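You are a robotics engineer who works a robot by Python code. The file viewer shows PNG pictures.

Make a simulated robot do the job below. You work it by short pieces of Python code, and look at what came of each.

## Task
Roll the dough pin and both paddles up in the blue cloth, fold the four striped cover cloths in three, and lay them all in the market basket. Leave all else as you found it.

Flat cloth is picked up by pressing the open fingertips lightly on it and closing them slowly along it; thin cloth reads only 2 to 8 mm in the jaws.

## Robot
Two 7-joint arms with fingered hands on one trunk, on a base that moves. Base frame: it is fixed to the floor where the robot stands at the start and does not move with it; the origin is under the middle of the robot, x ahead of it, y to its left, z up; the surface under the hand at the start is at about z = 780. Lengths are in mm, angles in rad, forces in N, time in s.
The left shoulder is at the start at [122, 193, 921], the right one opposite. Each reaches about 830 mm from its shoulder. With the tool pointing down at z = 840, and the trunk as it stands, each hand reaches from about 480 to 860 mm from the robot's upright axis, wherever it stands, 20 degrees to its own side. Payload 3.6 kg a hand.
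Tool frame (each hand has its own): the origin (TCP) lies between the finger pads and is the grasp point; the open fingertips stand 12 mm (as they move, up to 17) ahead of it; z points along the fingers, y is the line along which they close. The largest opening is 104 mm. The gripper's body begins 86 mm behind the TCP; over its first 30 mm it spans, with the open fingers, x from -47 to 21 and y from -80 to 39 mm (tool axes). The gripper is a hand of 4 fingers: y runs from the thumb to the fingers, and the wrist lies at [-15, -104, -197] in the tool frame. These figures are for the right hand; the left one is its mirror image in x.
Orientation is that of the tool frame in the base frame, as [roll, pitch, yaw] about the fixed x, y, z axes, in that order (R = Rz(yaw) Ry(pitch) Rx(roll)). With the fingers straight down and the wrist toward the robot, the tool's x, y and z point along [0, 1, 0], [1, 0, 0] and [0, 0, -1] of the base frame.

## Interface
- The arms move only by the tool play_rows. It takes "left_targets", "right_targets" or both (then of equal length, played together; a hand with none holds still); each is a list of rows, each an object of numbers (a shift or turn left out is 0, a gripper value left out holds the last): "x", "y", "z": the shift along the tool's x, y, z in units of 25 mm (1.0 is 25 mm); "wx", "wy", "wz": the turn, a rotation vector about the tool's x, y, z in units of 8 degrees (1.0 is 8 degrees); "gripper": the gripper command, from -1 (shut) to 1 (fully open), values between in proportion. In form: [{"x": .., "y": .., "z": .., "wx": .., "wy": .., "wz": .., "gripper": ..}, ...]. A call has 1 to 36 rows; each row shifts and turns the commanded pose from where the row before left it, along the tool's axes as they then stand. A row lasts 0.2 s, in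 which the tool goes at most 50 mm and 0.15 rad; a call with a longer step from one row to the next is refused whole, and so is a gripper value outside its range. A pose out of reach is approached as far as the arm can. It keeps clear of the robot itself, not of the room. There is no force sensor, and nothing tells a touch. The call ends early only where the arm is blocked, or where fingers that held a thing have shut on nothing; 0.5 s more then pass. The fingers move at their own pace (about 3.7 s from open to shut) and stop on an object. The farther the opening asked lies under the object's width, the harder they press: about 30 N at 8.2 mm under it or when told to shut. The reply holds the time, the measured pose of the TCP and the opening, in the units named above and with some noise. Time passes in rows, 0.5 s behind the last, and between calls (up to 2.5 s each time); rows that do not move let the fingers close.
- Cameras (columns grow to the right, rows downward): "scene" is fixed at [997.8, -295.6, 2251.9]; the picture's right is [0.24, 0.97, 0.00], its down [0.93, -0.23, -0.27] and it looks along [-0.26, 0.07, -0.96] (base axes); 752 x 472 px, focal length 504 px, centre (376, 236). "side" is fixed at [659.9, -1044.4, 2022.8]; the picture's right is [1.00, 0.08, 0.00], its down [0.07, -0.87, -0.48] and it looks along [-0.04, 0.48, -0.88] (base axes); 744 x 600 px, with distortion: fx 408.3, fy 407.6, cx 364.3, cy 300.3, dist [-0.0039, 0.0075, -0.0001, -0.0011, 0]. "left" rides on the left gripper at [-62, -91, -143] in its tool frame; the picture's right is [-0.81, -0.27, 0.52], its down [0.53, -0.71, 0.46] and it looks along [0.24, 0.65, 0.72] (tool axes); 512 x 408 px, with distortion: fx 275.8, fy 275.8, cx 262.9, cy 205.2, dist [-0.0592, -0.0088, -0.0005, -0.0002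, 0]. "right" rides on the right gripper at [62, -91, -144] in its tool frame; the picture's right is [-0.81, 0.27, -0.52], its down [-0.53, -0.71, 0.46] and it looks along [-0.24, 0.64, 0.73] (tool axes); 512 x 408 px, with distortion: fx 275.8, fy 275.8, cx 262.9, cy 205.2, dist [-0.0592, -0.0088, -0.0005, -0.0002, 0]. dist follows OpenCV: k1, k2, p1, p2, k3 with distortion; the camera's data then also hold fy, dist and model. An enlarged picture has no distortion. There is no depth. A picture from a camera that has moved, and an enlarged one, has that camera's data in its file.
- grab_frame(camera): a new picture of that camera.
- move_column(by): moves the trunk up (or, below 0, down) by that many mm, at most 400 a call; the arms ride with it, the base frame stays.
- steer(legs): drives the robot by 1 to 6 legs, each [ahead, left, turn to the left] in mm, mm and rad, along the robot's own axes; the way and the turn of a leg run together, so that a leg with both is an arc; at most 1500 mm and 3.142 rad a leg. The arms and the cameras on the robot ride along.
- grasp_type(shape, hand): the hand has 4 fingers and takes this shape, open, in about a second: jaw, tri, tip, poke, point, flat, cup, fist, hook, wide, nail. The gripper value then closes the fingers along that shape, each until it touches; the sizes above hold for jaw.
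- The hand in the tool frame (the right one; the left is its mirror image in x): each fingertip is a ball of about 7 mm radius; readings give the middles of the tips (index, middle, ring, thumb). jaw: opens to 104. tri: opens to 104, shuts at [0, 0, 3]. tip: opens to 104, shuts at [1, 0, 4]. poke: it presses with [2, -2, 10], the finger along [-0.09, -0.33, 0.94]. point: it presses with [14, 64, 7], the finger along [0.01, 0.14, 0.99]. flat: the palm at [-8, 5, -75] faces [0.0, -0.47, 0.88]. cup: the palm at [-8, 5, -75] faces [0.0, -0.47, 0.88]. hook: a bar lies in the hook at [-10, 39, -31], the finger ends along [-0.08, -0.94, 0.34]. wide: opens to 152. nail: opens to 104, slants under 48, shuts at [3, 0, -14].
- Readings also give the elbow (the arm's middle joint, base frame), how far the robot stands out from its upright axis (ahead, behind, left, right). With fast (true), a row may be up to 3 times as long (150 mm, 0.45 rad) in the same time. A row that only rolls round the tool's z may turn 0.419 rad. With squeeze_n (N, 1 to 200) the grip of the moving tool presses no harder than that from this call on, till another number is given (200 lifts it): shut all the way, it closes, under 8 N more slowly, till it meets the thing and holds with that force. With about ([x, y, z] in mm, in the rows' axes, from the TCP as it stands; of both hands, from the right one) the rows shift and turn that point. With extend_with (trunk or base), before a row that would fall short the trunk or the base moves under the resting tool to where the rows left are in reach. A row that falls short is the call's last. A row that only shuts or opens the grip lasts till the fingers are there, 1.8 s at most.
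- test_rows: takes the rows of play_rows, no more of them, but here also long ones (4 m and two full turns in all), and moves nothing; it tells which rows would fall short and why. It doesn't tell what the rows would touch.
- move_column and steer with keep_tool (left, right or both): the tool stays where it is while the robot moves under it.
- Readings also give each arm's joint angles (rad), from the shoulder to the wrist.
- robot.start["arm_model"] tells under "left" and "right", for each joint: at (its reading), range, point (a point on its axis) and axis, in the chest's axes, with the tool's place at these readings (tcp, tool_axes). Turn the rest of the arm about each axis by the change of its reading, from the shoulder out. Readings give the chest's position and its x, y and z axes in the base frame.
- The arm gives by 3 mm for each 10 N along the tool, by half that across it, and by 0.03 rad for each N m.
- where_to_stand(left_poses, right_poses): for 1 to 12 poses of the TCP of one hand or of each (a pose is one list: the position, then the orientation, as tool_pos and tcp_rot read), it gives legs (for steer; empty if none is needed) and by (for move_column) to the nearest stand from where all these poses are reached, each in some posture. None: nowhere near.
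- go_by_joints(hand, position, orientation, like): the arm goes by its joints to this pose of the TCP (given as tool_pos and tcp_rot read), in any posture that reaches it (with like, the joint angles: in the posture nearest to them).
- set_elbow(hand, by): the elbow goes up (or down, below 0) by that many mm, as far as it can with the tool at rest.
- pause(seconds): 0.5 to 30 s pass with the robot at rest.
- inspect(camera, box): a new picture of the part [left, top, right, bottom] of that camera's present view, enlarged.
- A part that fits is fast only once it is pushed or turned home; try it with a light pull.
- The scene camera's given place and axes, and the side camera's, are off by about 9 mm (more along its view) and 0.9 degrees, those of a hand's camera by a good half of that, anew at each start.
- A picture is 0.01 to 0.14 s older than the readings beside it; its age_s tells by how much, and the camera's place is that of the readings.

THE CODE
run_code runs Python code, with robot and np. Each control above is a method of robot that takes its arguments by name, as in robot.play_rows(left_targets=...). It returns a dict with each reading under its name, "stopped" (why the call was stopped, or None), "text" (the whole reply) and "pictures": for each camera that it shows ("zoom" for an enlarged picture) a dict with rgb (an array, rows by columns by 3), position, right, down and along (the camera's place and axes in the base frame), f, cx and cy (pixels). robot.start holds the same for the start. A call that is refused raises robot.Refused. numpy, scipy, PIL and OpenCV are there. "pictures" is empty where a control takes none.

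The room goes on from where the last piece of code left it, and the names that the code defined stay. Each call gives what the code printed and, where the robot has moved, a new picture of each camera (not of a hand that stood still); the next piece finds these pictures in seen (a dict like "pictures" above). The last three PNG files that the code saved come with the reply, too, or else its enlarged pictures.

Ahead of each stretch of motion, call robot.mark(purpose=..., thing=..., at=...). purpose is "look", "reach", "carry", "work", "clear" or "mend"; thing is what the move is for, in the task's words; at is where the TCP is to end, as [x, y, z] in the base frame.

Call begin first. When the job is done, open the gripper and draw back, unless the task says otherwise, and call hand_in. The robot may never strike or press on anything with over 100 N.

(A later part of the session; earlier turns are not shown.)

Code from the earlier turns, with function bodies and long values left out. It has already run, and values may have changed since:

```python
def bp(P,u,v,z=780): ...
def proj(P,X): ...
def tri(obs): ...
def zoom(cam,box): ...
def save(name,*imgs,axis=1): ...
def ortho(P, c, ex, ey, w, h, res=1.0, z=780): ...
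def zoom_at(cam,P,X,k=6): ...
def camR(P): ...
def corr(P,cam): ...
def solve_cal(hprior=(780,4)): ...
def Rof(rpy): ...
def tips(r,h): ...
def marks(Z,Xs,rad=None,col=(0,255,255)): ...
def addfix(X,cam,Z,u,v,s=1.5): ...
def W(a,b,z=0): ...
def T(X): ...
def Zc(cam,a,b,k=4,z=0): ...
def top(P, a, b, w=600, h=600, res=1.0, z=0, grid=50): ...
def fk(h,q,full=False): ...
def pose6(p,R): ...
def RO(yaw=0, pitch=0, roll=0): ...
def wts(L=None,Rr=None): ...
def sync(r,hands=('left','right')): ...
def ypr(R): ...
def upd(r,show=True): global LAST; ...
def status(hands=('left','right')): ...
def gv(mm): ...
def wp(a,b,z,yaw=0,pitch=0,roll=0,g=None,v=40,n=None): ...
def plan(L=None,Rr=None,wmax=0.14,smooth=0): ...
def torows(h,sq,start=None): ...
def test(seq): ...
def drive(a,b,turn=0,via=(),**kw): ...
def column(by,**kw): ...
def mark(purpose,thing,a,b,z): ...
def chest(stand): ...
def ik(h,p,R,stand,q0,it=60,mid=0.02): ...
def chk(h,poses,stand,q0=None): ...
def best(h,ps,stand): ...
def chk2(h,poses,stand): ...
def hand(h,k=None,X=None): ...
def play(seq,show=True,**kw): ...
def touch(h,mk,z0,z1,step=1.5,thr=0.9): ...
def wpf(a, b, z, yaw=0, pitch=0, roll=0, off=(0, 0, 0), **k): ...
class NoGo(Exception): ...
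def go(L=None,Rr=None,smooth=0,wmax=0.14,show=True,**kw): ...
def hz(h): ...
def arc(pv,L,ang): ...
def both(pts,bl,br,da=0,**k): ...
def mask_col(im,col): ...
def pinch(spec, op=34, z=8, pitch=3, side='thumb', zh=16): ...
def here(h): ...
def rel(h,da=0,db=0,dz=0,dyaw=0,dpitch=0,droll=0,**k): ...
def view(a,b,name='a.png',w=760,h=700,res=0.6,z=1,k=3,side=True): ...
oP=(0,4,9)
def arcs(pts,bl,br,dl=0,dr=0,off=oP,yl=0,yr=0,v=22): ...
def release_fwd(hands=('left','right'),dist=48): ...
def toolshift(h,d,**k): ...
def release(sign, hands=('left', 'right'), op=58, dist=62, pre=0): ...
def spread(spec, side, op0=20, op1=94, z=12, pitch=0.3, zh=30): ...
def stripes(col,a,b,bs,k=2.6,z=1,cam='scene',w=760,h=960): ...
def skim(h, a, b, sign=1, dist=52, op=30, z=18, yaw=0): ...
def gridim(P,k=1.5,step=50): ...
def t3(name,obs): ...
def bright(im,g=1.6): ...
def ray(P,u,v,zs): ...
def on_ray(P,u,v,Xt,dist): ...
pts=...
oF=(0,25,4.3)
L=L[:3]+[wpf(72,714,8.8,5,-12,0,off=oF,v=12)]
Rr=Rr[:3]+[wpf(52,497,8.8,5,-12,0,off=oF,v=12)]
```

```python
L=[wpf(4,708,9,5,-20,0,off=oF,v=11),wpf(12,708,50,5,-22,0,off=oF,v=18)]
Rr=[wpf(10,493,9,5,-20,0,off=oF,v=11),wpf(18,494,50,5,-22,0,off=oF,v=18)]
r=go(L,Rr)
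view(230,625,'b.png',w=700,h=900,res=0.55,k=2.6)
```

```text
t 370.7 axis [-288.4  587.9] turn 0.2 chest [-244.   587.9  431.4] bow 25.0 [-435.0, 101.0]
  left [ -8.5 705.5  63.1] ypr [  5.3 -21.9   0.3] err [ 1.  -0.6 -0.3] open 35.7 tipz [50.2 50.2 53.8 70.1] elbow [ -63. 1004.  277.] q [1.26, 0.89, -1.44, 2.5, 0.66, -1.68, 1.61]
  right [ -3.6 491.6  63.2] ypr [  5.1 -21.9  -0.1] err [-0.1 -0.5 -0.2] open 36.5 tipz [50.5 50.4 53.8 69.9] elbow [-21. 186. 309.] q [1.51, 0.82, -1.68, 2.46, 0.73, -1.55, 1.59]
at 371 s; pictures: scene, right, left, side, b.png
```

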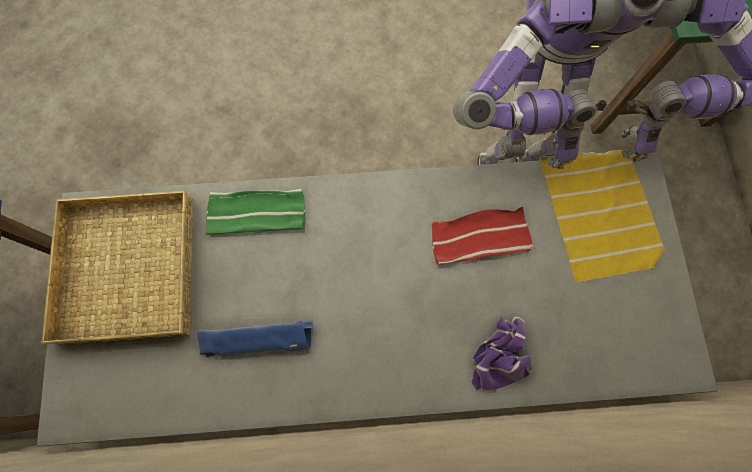

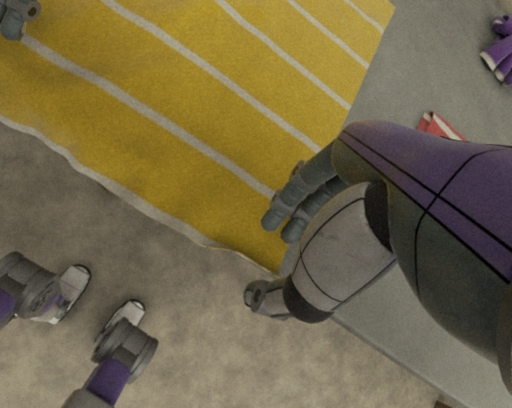

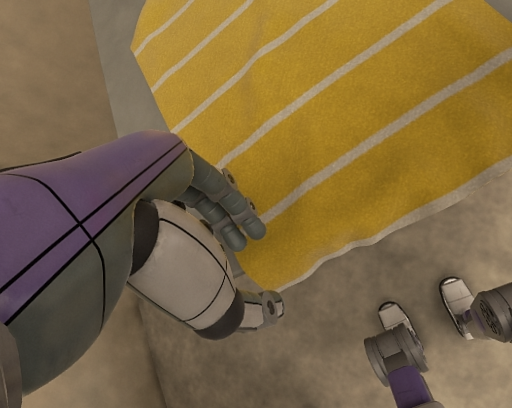

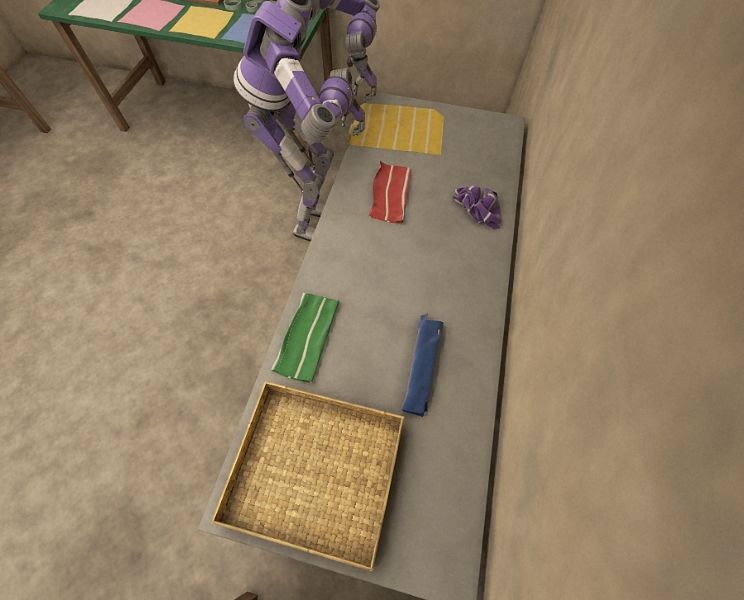

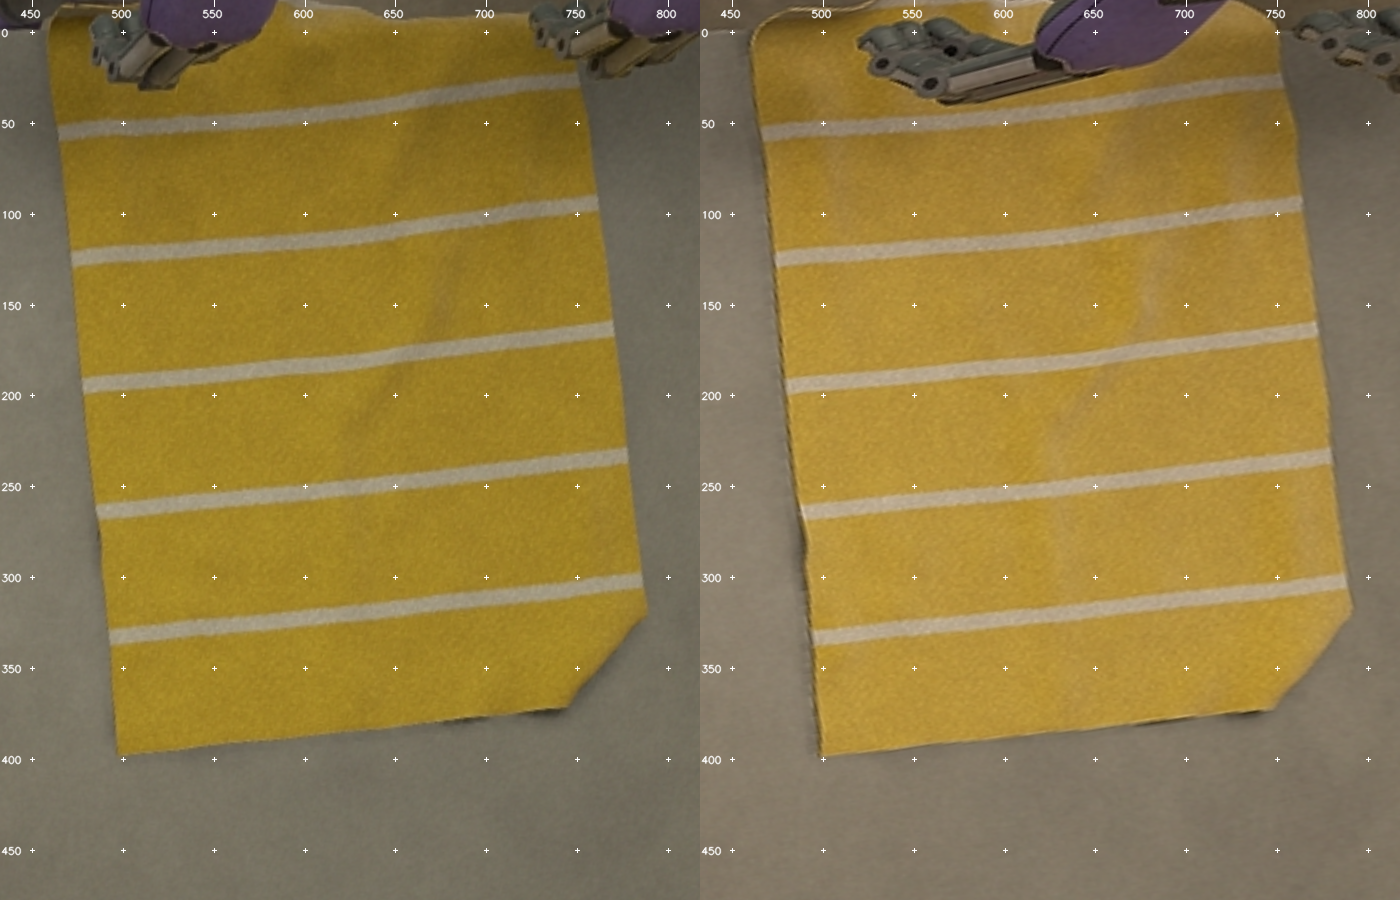

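```python
mark('reach','yellow striped cloth',354,708,8)
r=go([wp(200,708,70,6,-6,g=42,v=45),wp(354,708,28,6,2,v=35)],[wp(215,520,70,6,-6,g=42,v=45),wp(373,527,28,6,2,v=35)],smooth=1,show=False)
r=pinch({'left':(376,710.5,6),'right':(395,529.5,6)},op=42,z=7.5,pitch=2,side='fingers')
mark('work','yellow striped cloth',412,678,36)
r=go([rel('left',da=2,dz=16,v=8)],[rel('right',da=2,dz=16,v=8)])
save('a.png',hz('right'),hz('left'))
```

```text
t 374.9 axis [-288.4  587.9] turn 0.2 chest [-245.5  587.7  432.3] bow 24.8 [-435.0, 101.0]
  left [355.  707.7  11.4] ypr [5.8 1.8 0.3] err [ 0.4 -0.6  3.9] open 42.6 tipz [ 7.9  8.4 12.   7.4] elbow [ 28. 889. 277.] q [1.47, 0.44, -1.38, 1.23, 0.51, -0.99, 1.13]
  right [373.6 526.8  11.9] ypr [6.1 2.  0.1] err [ 0.  -0.5  4.4] open 43.2 tipz [ 8.4  9.2 13.2  7.7] elbow [ 53. 326. 298.] q [1.58, 0.32, -1.56, 1.06, 0.69, -0.8, 0.99]
t 377.8 axis [-288.4  587.9] turn 0.2 chest [-244.8  587.6  431.9] bow 24.9 [-435.0, 101.0]
  left [335.1 704.4  10.7] ypr [5.8 2.3 0.1] err [ 0.3 -1.7  2.2] open 6.1 tipz [ 8.   9.1 11.1 12. ] elbow [ 19. 903. 272.] q [1.44, 0.49, -1.38, 1.35, 0.46, -1.04, 1.2]
  right [354.2 523.5  10.9] ypr [6.2 2.3 0.1] err [ 0.5 -1.7  2.4] open 5.5 tipz [ 6.7  8.  11.  13. ] elbow [ 49. 306. 299.] q [1.58, 0.38, -1.59, 1.2, 0.63, -0.83, 1.09]
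left [[-6.9, 11.2, 3.1], [10.5, 7.7, 1.9], [28.4, 5.8, -0.1], [-0.4, 0.3, -1.3]]
right [[6.6, 11.0, 4.7], [-11.4, 9.1, 3.2], [-27.9, 6.4, 0.1], [-0.1, 1.9, -2.0]]
t 378.9 axis [-288.4  587.9] turn 0.2 chest [-244.1  587.9  431.8] bow 24.9 [-435.0, 101.0]
  left [337.1 706.1  24.9] ypr [5.8 2.1 0.3] err [ 0.4 -0.1  0.4] open 4.6 tipz [21.4 23.3 24.9 26. ] elbow [ 21. 906. 278.] q [1.45, 0.5, -1.37, 1.38, 0.48, -1.07, 1.18]
  right [355.4 524.3  25.7] ypr [6.1 2.1 0.1] err [-0.3 -0.9  1.2] open 3.8 tipz [22.5 23.5 25.4 27.8] elbow [ 50. 303. 306.] q [1.6, 0.39, -1.58, 1.23, 0.65, -0.87, 1.08]
at 379 s; pictures: scene, right, left, side, a.png
```

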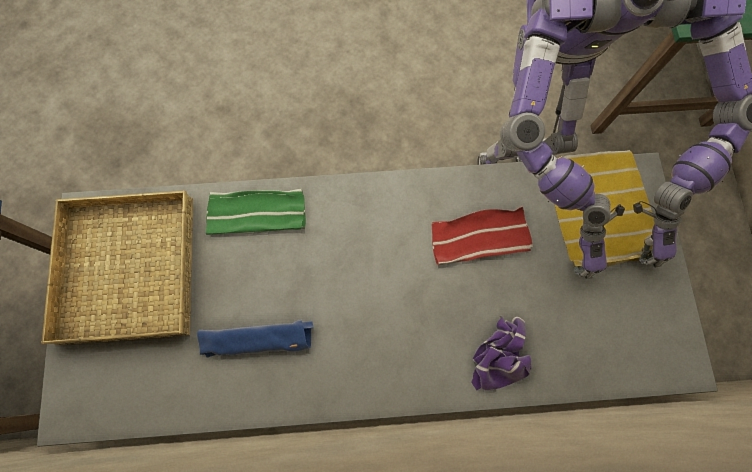

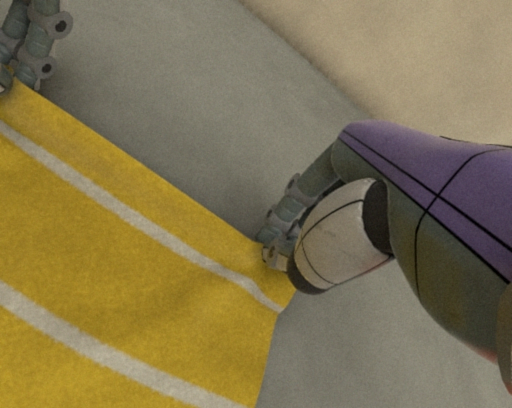

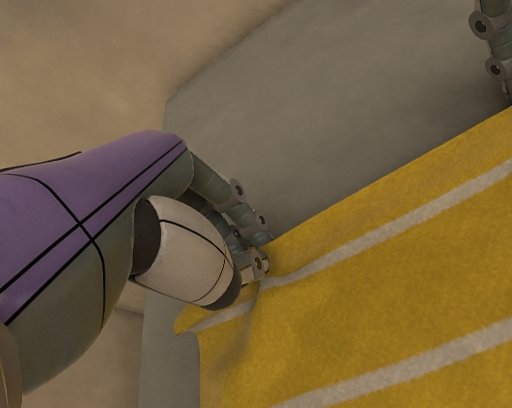

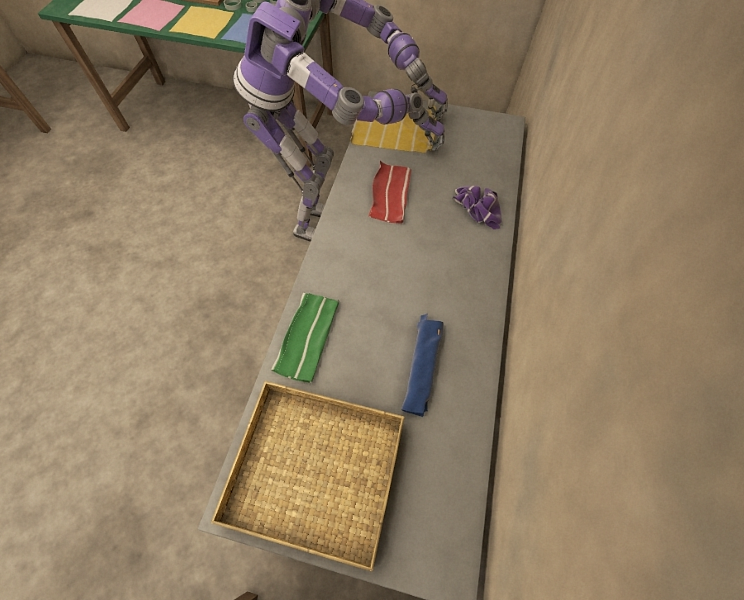

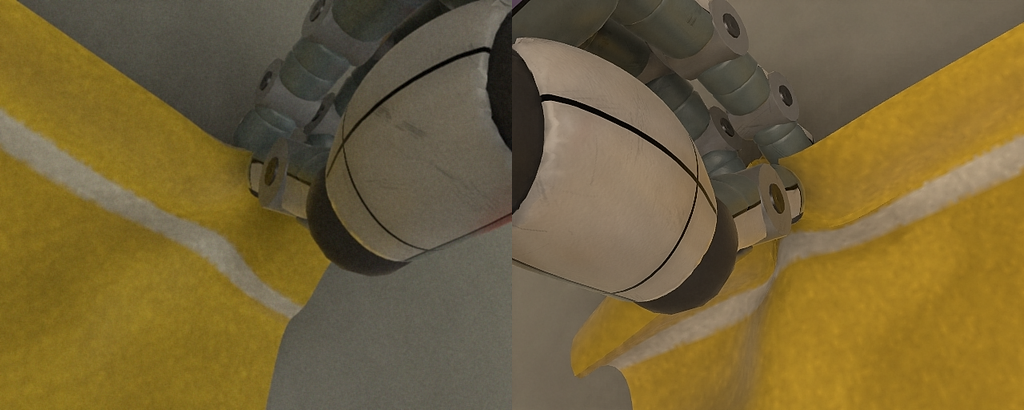

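```python
r=go([wp(380,690,34,3,3,v=14),wp(418,679,50,0,5,v=14)],[wp(388,508,34,3,3,v=14),wp(418,497,50,0,5,v=14)])
view(230,615,'b.png',w=700,h=900,res=0.55,k=2.6)
P,m=stripes('yellow',230,615,(480,520,600,680,740))
```

```text
t 381.9 axis [-288.4  587.9] turn 0.2 chest [-244.1  587.7  431.6] bow 24.9 [-435.0, 101.0]
  left [418.3 678.1  50.2] ypr [0.3 5.2 0.1] err [ 0.3 -0.9  0.2] open 4.3 tipz [46.8 49.  50.4 50.6] elbow [ 55. 840. 300.] q [1.57, 0.28, -1.36, 0.94, 0.61, -0.85, 0.91]
  right [417.7 496.4  51.2] ypr [ 0.2  4.6 -0. ] err [-0.3 -0.6  1.2] open 0.6 tipz [47.2 49.3 51.5 53.5] elbow [ 63. 331. 317.] q [1.65, 0.3, -1.52, 0.94, 0.72, -0.81, 0.97]
480 [181.0, 189.0, 199.0, 259.0, 268.0, 329.0, 337.0, 386.0]
520 [208.0, 262.0, 271.0, 321.0, 362.0, 366.0]
600 [323.0, 336.0, 344.0, 397.0, 409.0, 423.0]
680 [70.0, 131.0, 140.0, 200.0, 210.0, 233.0, 257.0, 271.0, 280.0, 338.0, 346.0, 401.0, 411.0, 429.0]
740 [74.0, 133.0, 142.0, 202.0, 211.0, 229.0, 230.0, 237.0, 266.0, 272.0, 281.0, 335.0, 344.0, 346.0]
at 382 s; pictures: scene, right, left, side, b.png
```

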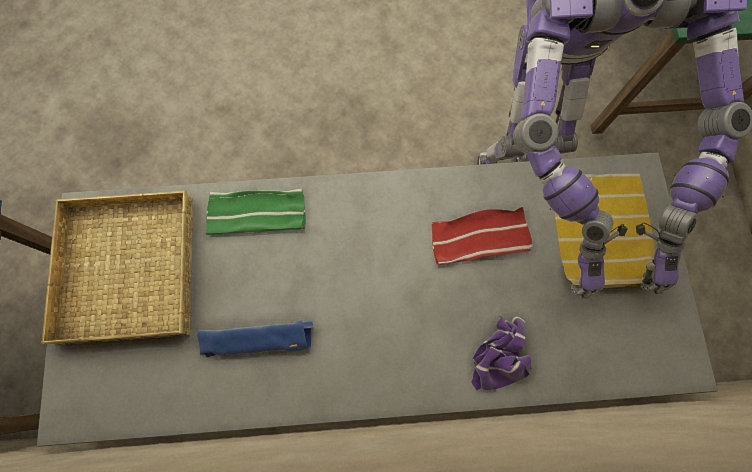

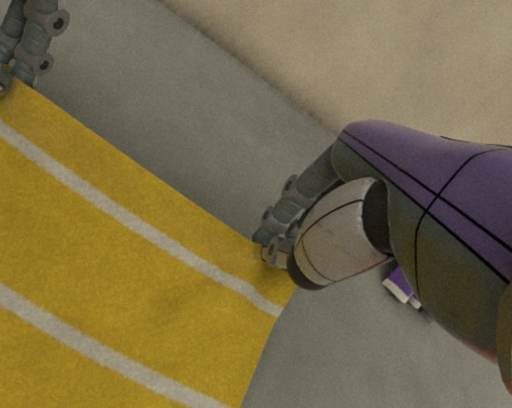

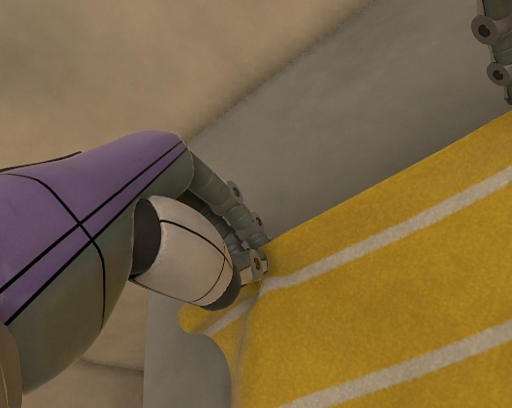

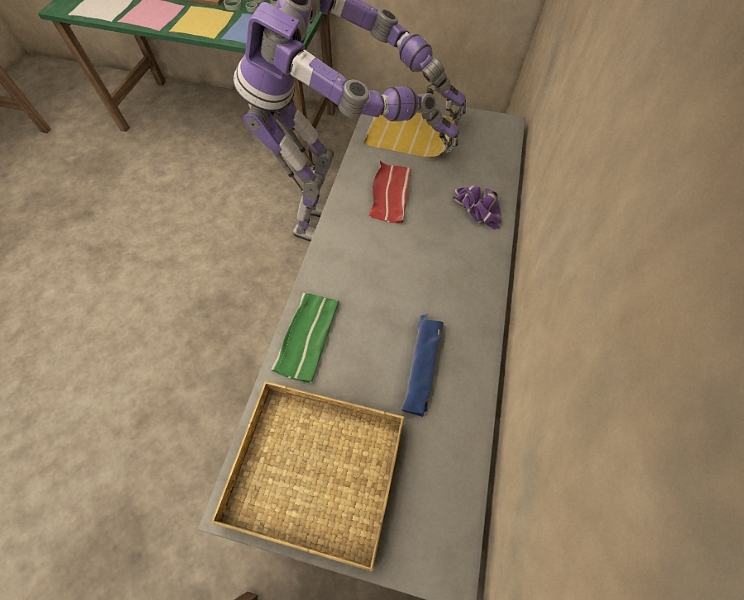

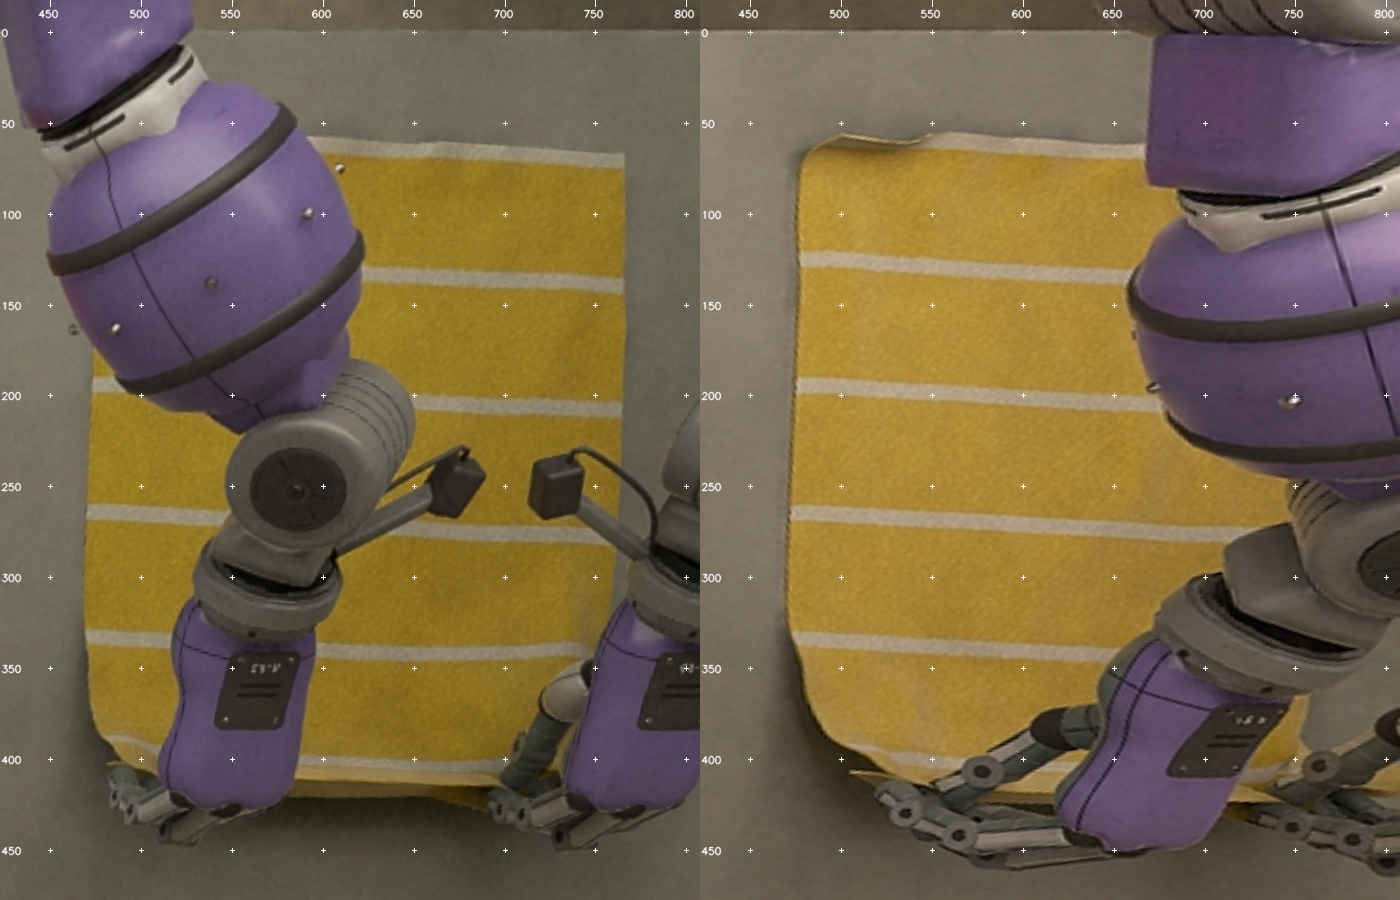

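```python
mark('work','yellow striped cloth',255,688,21)
pts=[(402,62,6),(370,79,8),(333,83,10),(297,73,10),(266,50,8),(247,24,3,14),(242,12,0,8)]
L=[];Rr=[]
for i,p in enumerate(pts):
    s=(i+1)/len(pts); v=p[3] if len(p)>3 else 20
    Rr.append(wpf(p[0],497+10*s,p[1],-3*s,p[2],off=oP,v=v)); L.append(wpf(343+(p[0]-334)*0.89,679+10*s,p[1]*0.9+1.2,-3*s,p[2],off=oP,v=v))
r=go(L,Rr,smooth=1)
view(230,615,'b.png',w=700,h=700,res=0.55,k=2.8)
```

```text
t 385.8 axis [-288.5  588. ] turn 0.2 chest [-244.5  587.9  432.2] bow 24.9 [-435.0, 101.0]
  left [257.  688.9  21.3] ypr [-3.   0.   0.1] err [-0.1 -0.3  0.3] open 4.3 tipz [16.9 19.4 21.1 21.6] elbow [ -3. 945. 278.] q [1.41, 0.64, -1.44, 1.71, 0.46, -1.12, 1.21]
  right [237.7 507.6  23.1] ypr [-2.7  0.2  0.4] err [-0.3  0.4  2.1] open 0.6 tipz [18.4 19.9 23.4 25.2] elbow [ 16. 242. 295.] q [1.52, 0.61, -1.61, 1.78, 0.44, -1.22, 1.48]
at 386 s; pictures: scene, right, left, side, b.png
```

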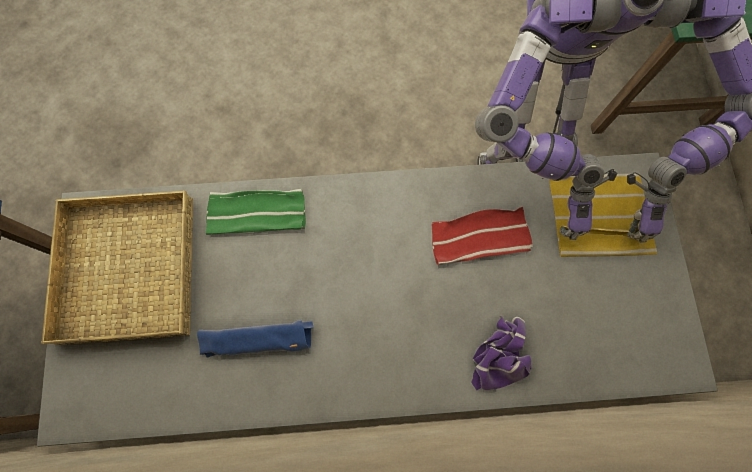

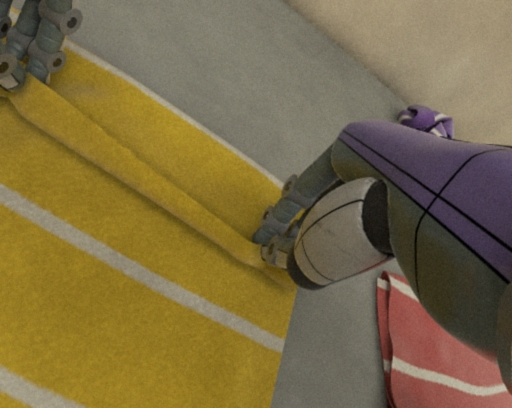

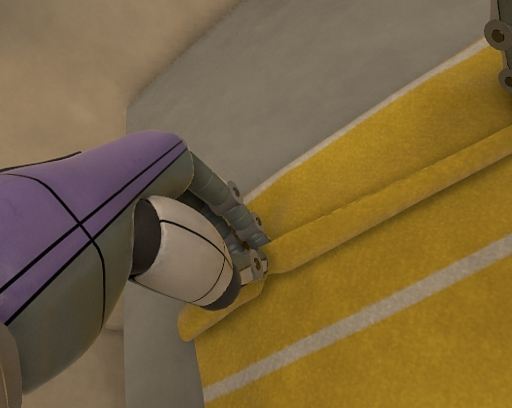

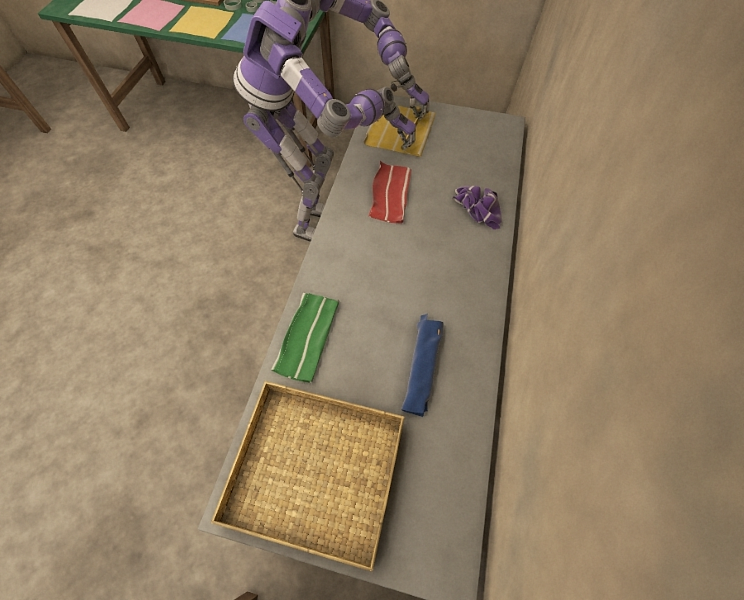

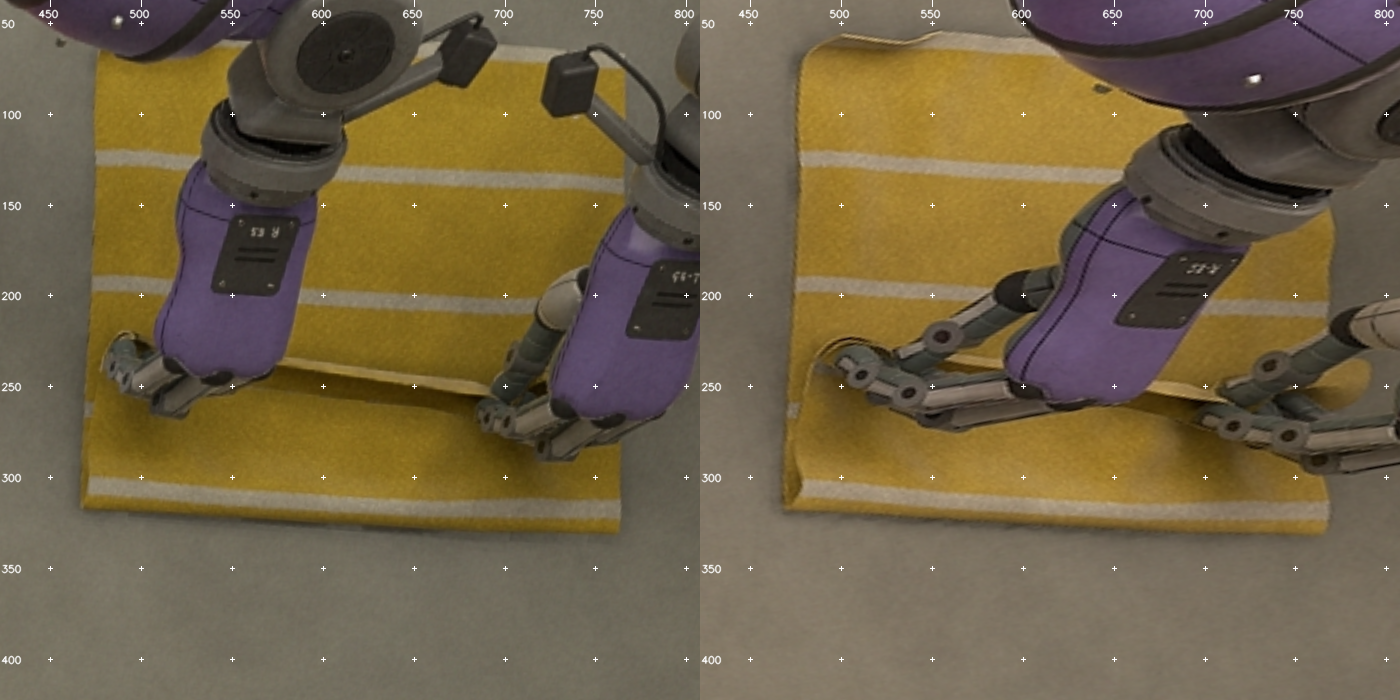

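```python
mark('work','yellow striped cloth',185,692,22)
def seqs(a,b,yaw):
    return [wpf(a+14,b,26,yaw,-3,off=oP,v=10),wpf(a+27,b,13,yaw,-6,off=oP,v=8)]
r=go(seqs(261,688,-3),seqs(242,506,-3),smooth=1)
P,m=stripes('yellow',230,615,(480,490,600,650,755))
```

```text
t 387.4 axis [-288.4  587.9] turn 0.2 chest [-244.   587.8  432.1] bow 24.9 [-435.0, 101.0]
  left [285.4 687.4  23. ] ypr [-3.  -5.9  0.2] err [ 0.4 -0.7  0.6] open 4.3 tipz [17.5 20.4 22.3 23.2] elbow [ 17. 922. 286.] q [1.48, 0.56, -1.41, 1.51, 0.66, -1.11, 1.04]
  right [265.8 505.8  23.2] ypr [-2.9 -5.9  0.3] err [-0.1 -0.3  0.8] open 0.6 tipz [17.5 18.9 23.3 25. ] elbow [ 29. 258. 303.] q [1.56, 0.55, -1.57, 1.59, 0.64, -1.16, 1.32]
480 [102.0, 119.0, 129.0, 189.0, 198.0, 258.0, 263.0, 266.0, 276.0, 299.0, 309.0, 318.0]
490 [107.0, 119.0, 128.0, 189.0, 198.0, 241.0, 243.0, 249.0, 250.0, 252.0, 288.0, 300.0, 310.0, 318.0]
600 [187.0, 196.0, 205.0, 310.0, 319.0, 325.0]
650 [139.0, 199.0, 208.0, 257.0, 258.0, 314.0, 323.0, 328.0]
755 [75.0, 111.0, 112.0, 134.0, 153.0, 202.0, 325.0, 331.0]
at 387 s; pictures: scene, right, left, side, 733_zoom.png
```

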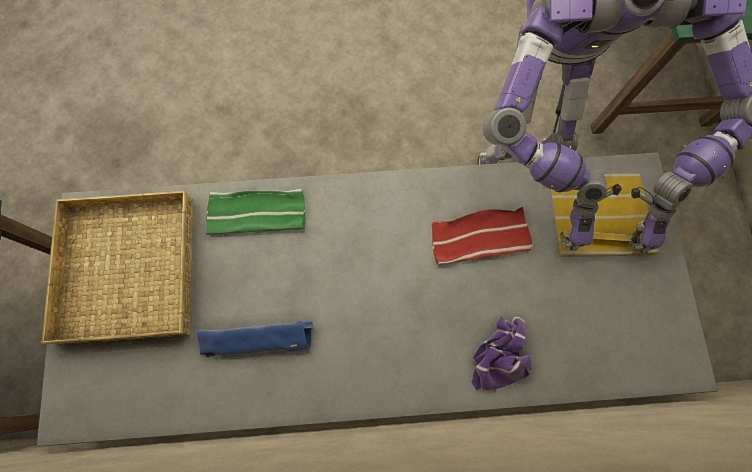

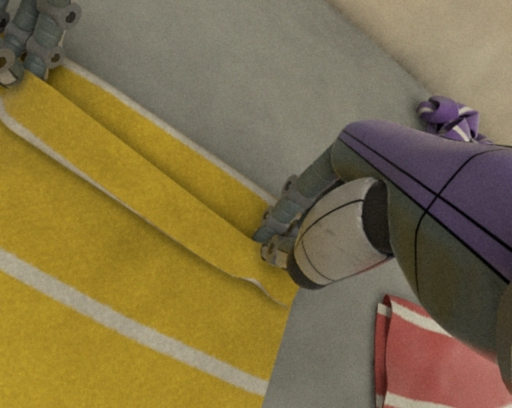

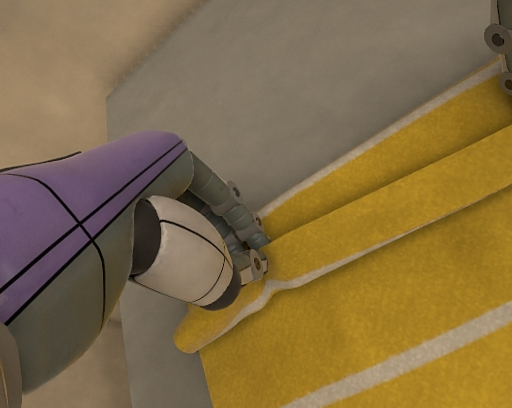

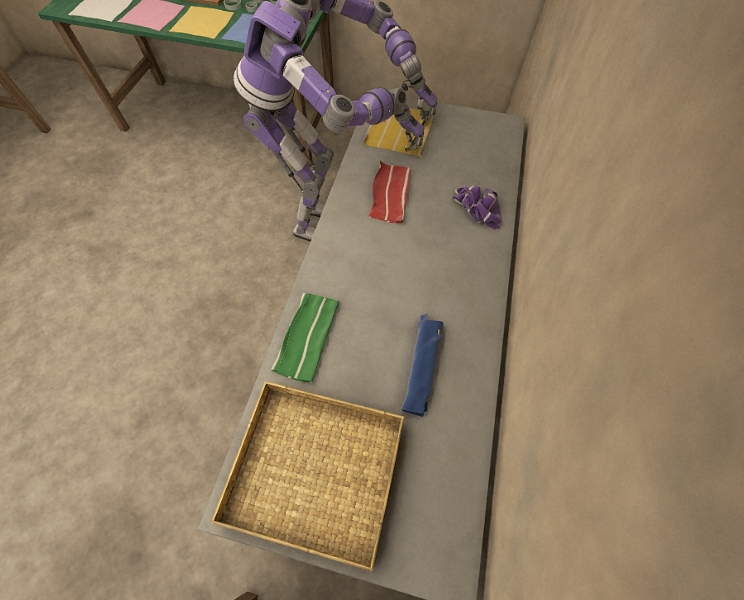

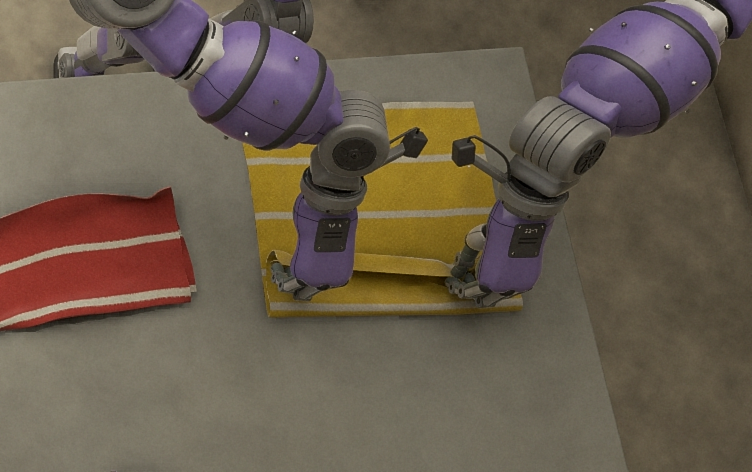

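```python
mark('mend','yellow striped cloth',280,688,23)
pts=[(290,55,0),(325,86,4),(352,90,6),(330,80,6),(302,57,3),(278,32,-2,14),(264,13,-6,9)]
L=[];Rr=[]
for i,p in enumerate(pts):
    v=p[3] if len(p)>3 else 20
    Rr.append(wpf(p[0],504,p[1],-3,p[2],off=oP,v=v)); L.append(wpf(343+(p[0]-334)*0.89,686,p[1]*0.9+1.2,-3,p[2],off=oP,v=v))
r=go(L,Rr,smooth=1)
P,m=stripes('yellow',230,615,(480,490,600,650,755))
view(230,615,'b.png',w=700,h=600,res=0.55,k=2.8)
```

```text
t 391.4 axis [-288.4  587.9] turn 0.2 chest [-244.4  587.8  432. ] bow 24.9 [-435.0, 101.0]
  left [277.2 685.9  22.2] ypr [-3.  -5.9  0.2] err [-0.4 -0.2 -0.1] open 4.3 tipz [16.7 19.6 21.5 22.4] elbow [ 15. 924. 286.] q [1.48, 0.57, -1.43, 1.55, 0.65, -1.12, 1.07]
  right [260.6 504.2  23.8] ypr [-2.8 -5.9  0.2] err [-0.4  0.1  1.4] open 0.6 tipz [17.9 18.9 24.  25.1] elbow [ 28. 255. 304.] q [1.57, 0.56, -1.58, 1.62, 0.64, -1.17, 1.33]
480 [98.0, 119.0, 128.0, 189.0, 198.0, 250.0, 271.0, 321.0]
490 [102.0, 119.0, 128.0, 189.0, 198.0, 243.0, 244.0, 247.0, 283.0, 322.0]
600 [180.0, 197.0, 206.0, 330.0]
650 [139.0, 199.0, 209.0, 264.0, 266.0, 331.0]
755 [75.0, 102.0, 103.0, 129.0, 146.0, 196.0, 305.0, 324.0]
at 392 s; pictures: scene, right, left, side, b.png
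```

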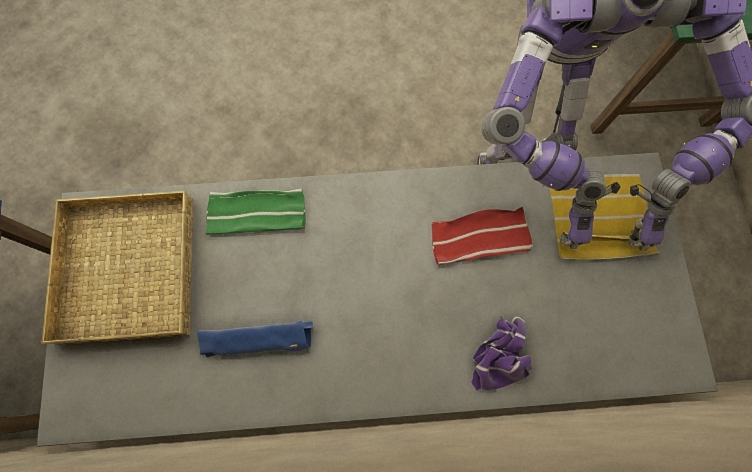

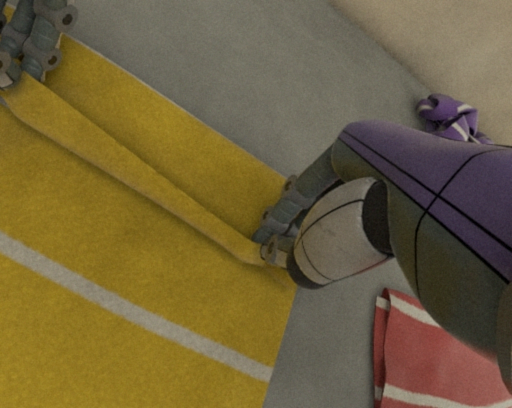

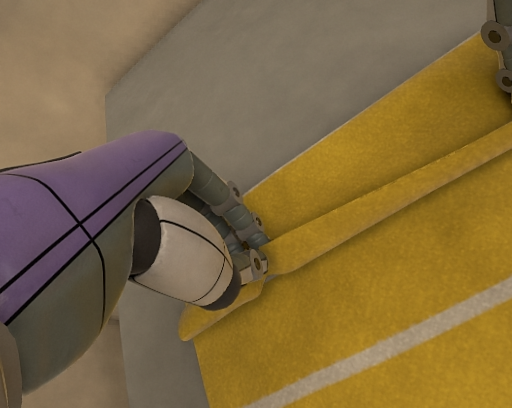

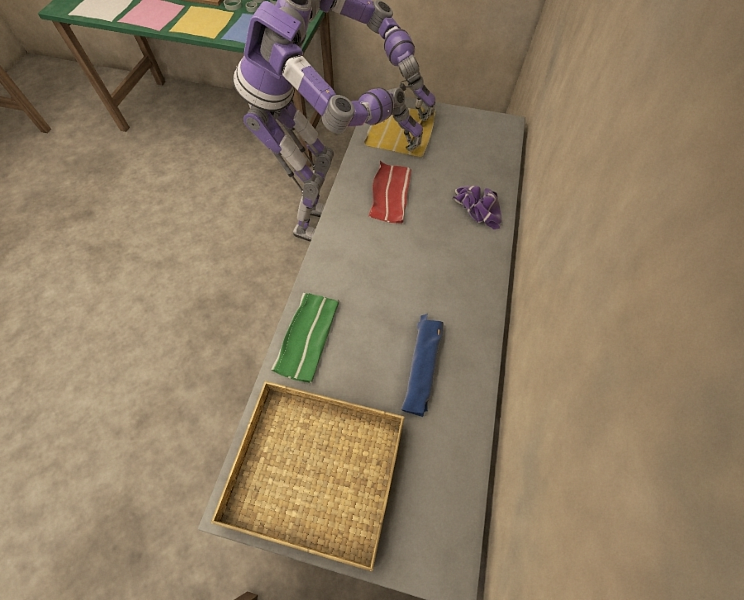

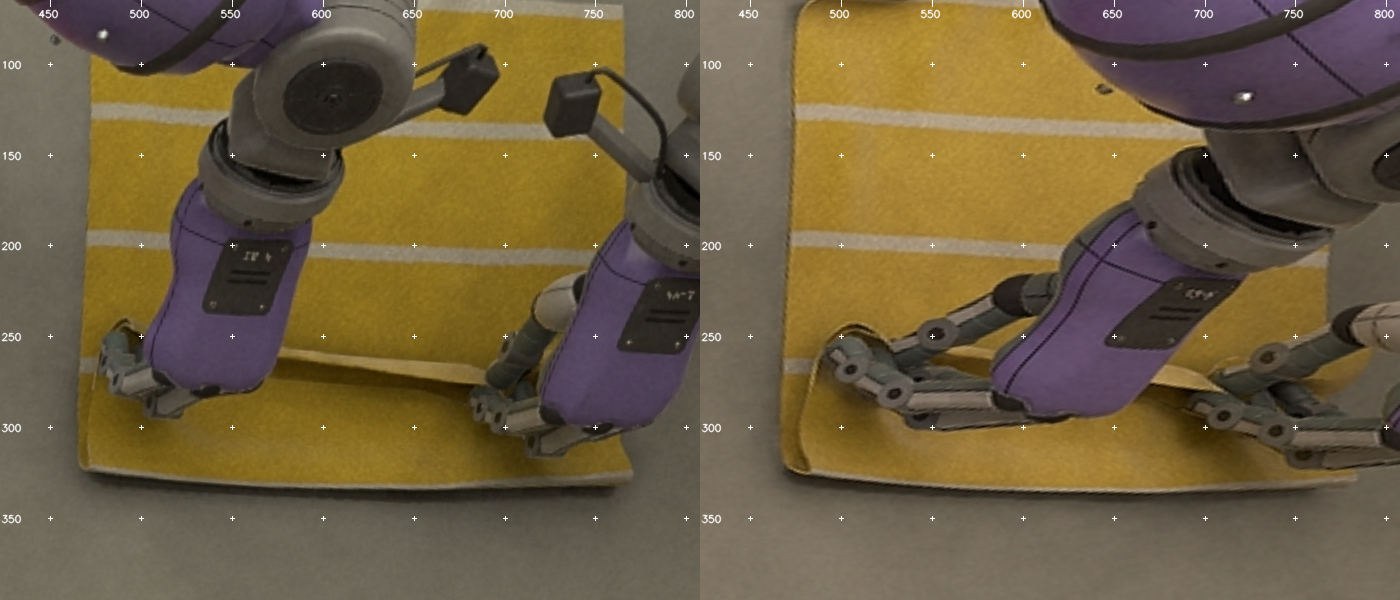

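```python
mark('work','yellow striped cloth',180,692,22)
def sk(a,b,yaw,end,db=0,z0=11.3):
    return [wpf(a+8,b,16,yaw,-8,off=oF,g=(6,36),n=6),wpf(a+14,b,z0,yaw,-10,off=oF,v=5),wpf(a-28,b+db*0.5,z0+0.3,yaw,-10,off=oF,v=10),wpf(end,b+db,z0+3,yaw,-10,off=oF,v=10),wpf(end-25,b+db,50,yaw,-6,off=oF,v=18)]
r=go(sk(284,686,-3,208,db=22),sk(268,504,-3,198,db=4))
view(200,615,'b.png',w=700,h=600,res=0.55,k=2.8)
```

```text
t 396.1 axis [-288.4  587.9] turn 0.2 chest [-244.5  587.9  432.2] bow 24.9 [-435.0, 101.0]
  left [158.4 709.7  56.8] ypr [-2.9 -5.9  0.2] err [-0.2  0.4 -0.1] open 34.2 tipz [49.8 50.5 54.2 55.5] elbow [-36. 994. 295.] q [1.39, 0.84, -1.42, 2.12, 0.54, -1.34, 1.29]
  right [148.2 508.9  57.3] ypr [-2.9 -5.8  0.2] err [-0.5 -0.4  0.4] open 34.8 tipz [50.6 51.  53.8 57.3] elbow [  3. 217. 304.] q [1.52, 0.7, -1.6, 2.12, 0.53, -1.45, 1.56]
at 396 s; pictures: scene, right, left, side, b.png
```

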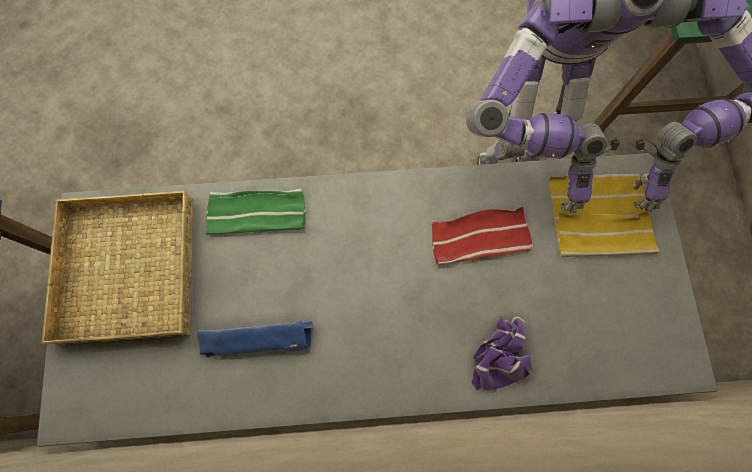

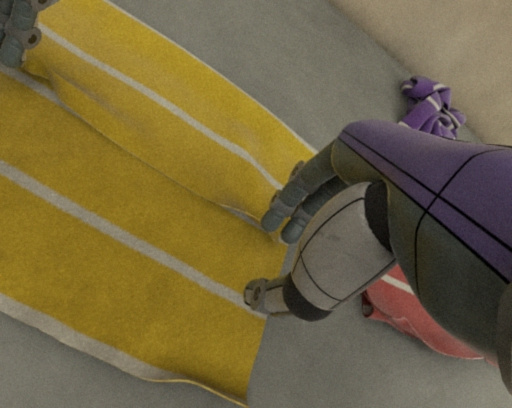

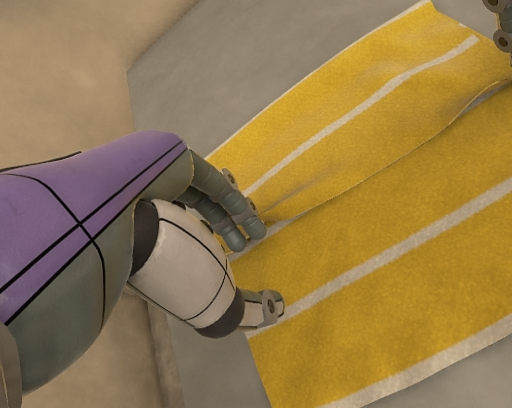

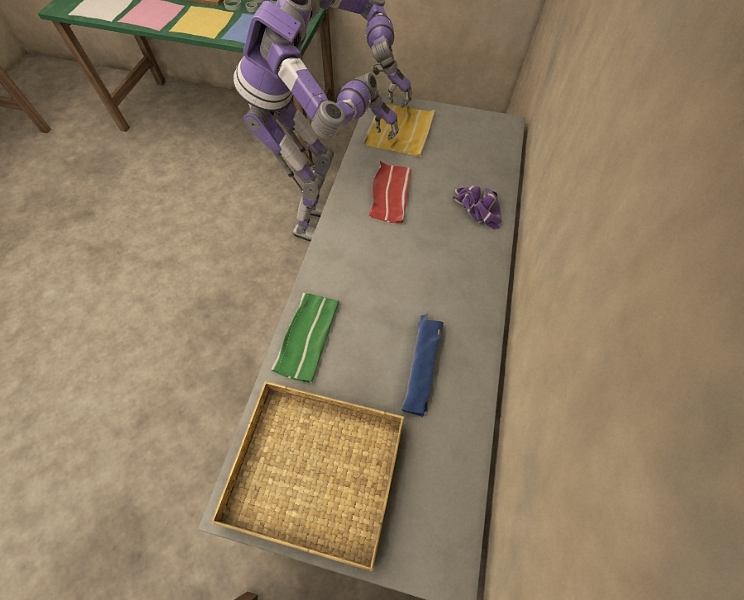

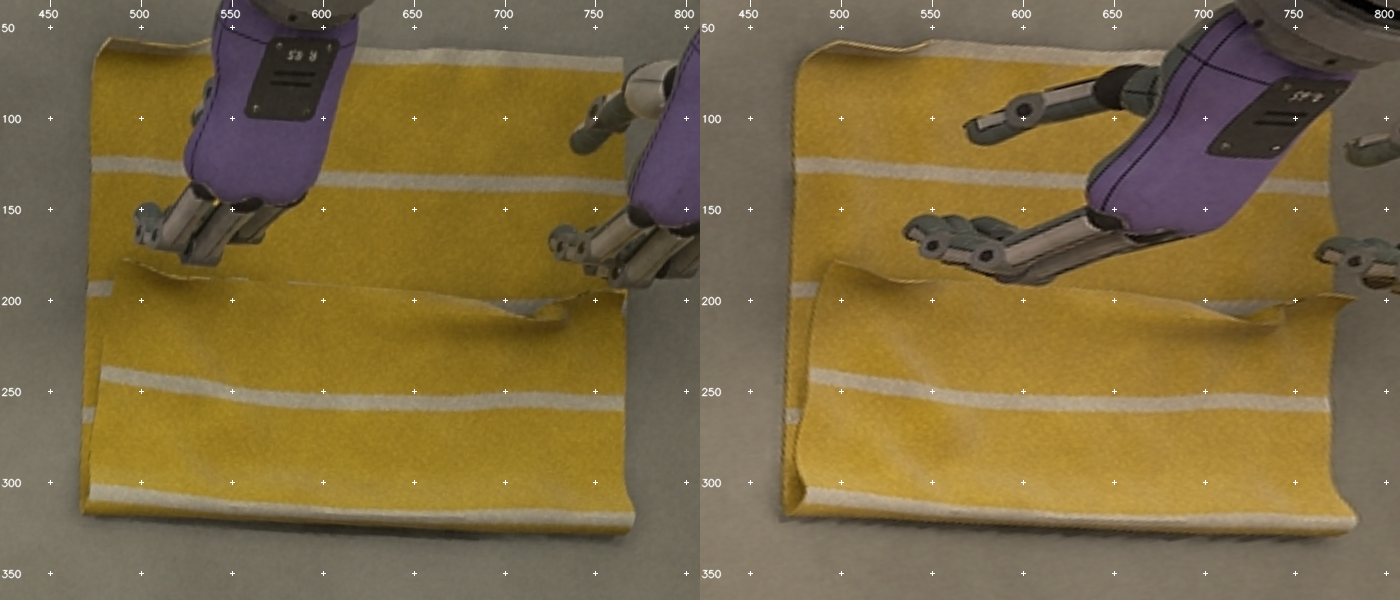

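```python
mark('reach','yellow striped cloth',87,716,8)
r=go([wp(87,715,28,-2,3.5,g=44,v=25)],[wp(79,519,28,-2,3.5,g=44,v=25)],show=False)
Pl=hand('left');Pr=hand('right')
save('c.png',top(Pr,70,520,500,300,0.35,z=1,grid=25),top(Pl,70,715,500,300,0.35,z=1,grid=25))
r=pinch({'left':(64.5,716,-2),'right':(56,520,-2)},op=44,z=7.5,pitch=3.5,side='thumb')
mark('work','yellow striped cloth',262,712,22)
r=go([rel('left',da=3,dz=20,v=8)],[rel('right',da=3,dz=20,v=8)])
save('a.png',hz('right'),hz('left'))
view(200,615,'b.png',w=700,h=600,res=0.55,k=2.8)
```

```text
t 399.0 axis [-288.4  587.9] turn 0.2 chest [-245.2  587.7  432. ] bow 24.8 [-435.0, 101.0]
  left [ 87.2 714.6  12.3] ypr [-1.9  3.3  0.1] err [ 0.2 -0.6  4.8] open 43.8 tipz [ 9.6  9.8 14.1  7.4] elbow [ -85. 1010.  264.] q [1.16, 0.92, -1.56, 2.29, 0.03, -1.36, 1.53]
  right [ 78.1 519.3  12.2] ypr [-1.9  3.1  0.2] err [-0.4  0.1  4.7] open 43.8 tipz [ 9.6  9.4 14.1  7.3] elbow [-22. 224. 258.] q [1.35, 0.67, -1.79, 2.25, 0.08, -1.58, 1.77]
t 402.1 axis [-288.5  588. ] turn 0.2 chest [-244.6  588.   431.9] bow 24.9 [-435.0, 101.0]
  left [108.4 715.3  10.2] ypr [-2.1  3.7  0.2] err [0.4 0.8 1.7] open 2.3 tipz [ 6.7  8.3 10.9  9.8] elbow [ -79. 1007.  264.] q [1.18, 0.9, -1.54, 2.23, 0.06, -1.32, 1.5]
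  right [ 99.3 518.   10.5] ypr [-2.   3.4  0. ] err [-0.2 -0.5  2. ] open 1.7 tipz [ 7.6 10.  10.  12. ] elbow [-16. 225. 265.] q [1.38, 0.67, -1.78, 2.2, 0.11, -1.52, 1.76]
left [[-7.3, 8.5, 4.0], [11.1, 3.5, 2.2], [27.7, 4.8, -0.3], [-1.4, -1.2, 0.3]]
right [[4.9, 6.8, 3.3], [-10.4, 3.9, 0.7], [-27.4, 3.7, 0.7], [2.1, 0.5, -1.5]]
t 403.2 axis [-288.4  587.9] turn 0.2 chest [-244.1  587.9  431.7] bow 24.9 [-435.0, 101.0]
  left [110.7 714.4  28.5] ypr [-2.   3.6  0.3] err [-0.3 -0.   0. ] open 0.0 tipz [25.  26.9 27.6 28.6] elbow [ -73. 1009.  273.] q [1.23, 0.91, -1.54, 2.28, 0.12, -1.35, 1.49]
  right [102.4 517.8  29.5] ypr [-2.   3.4  0. ] err [-0.  -0.6  1. ] open 1.2 tipz [25.2 27.9 29.  30.6] elbow [-13. 222. 272.] q [1.4, 0.68, -1.75, 2.24, 0.16, -1.56, 1.73]
at 404 s; pictures: scene, right, left, side, c.png, a.png, b.png
```

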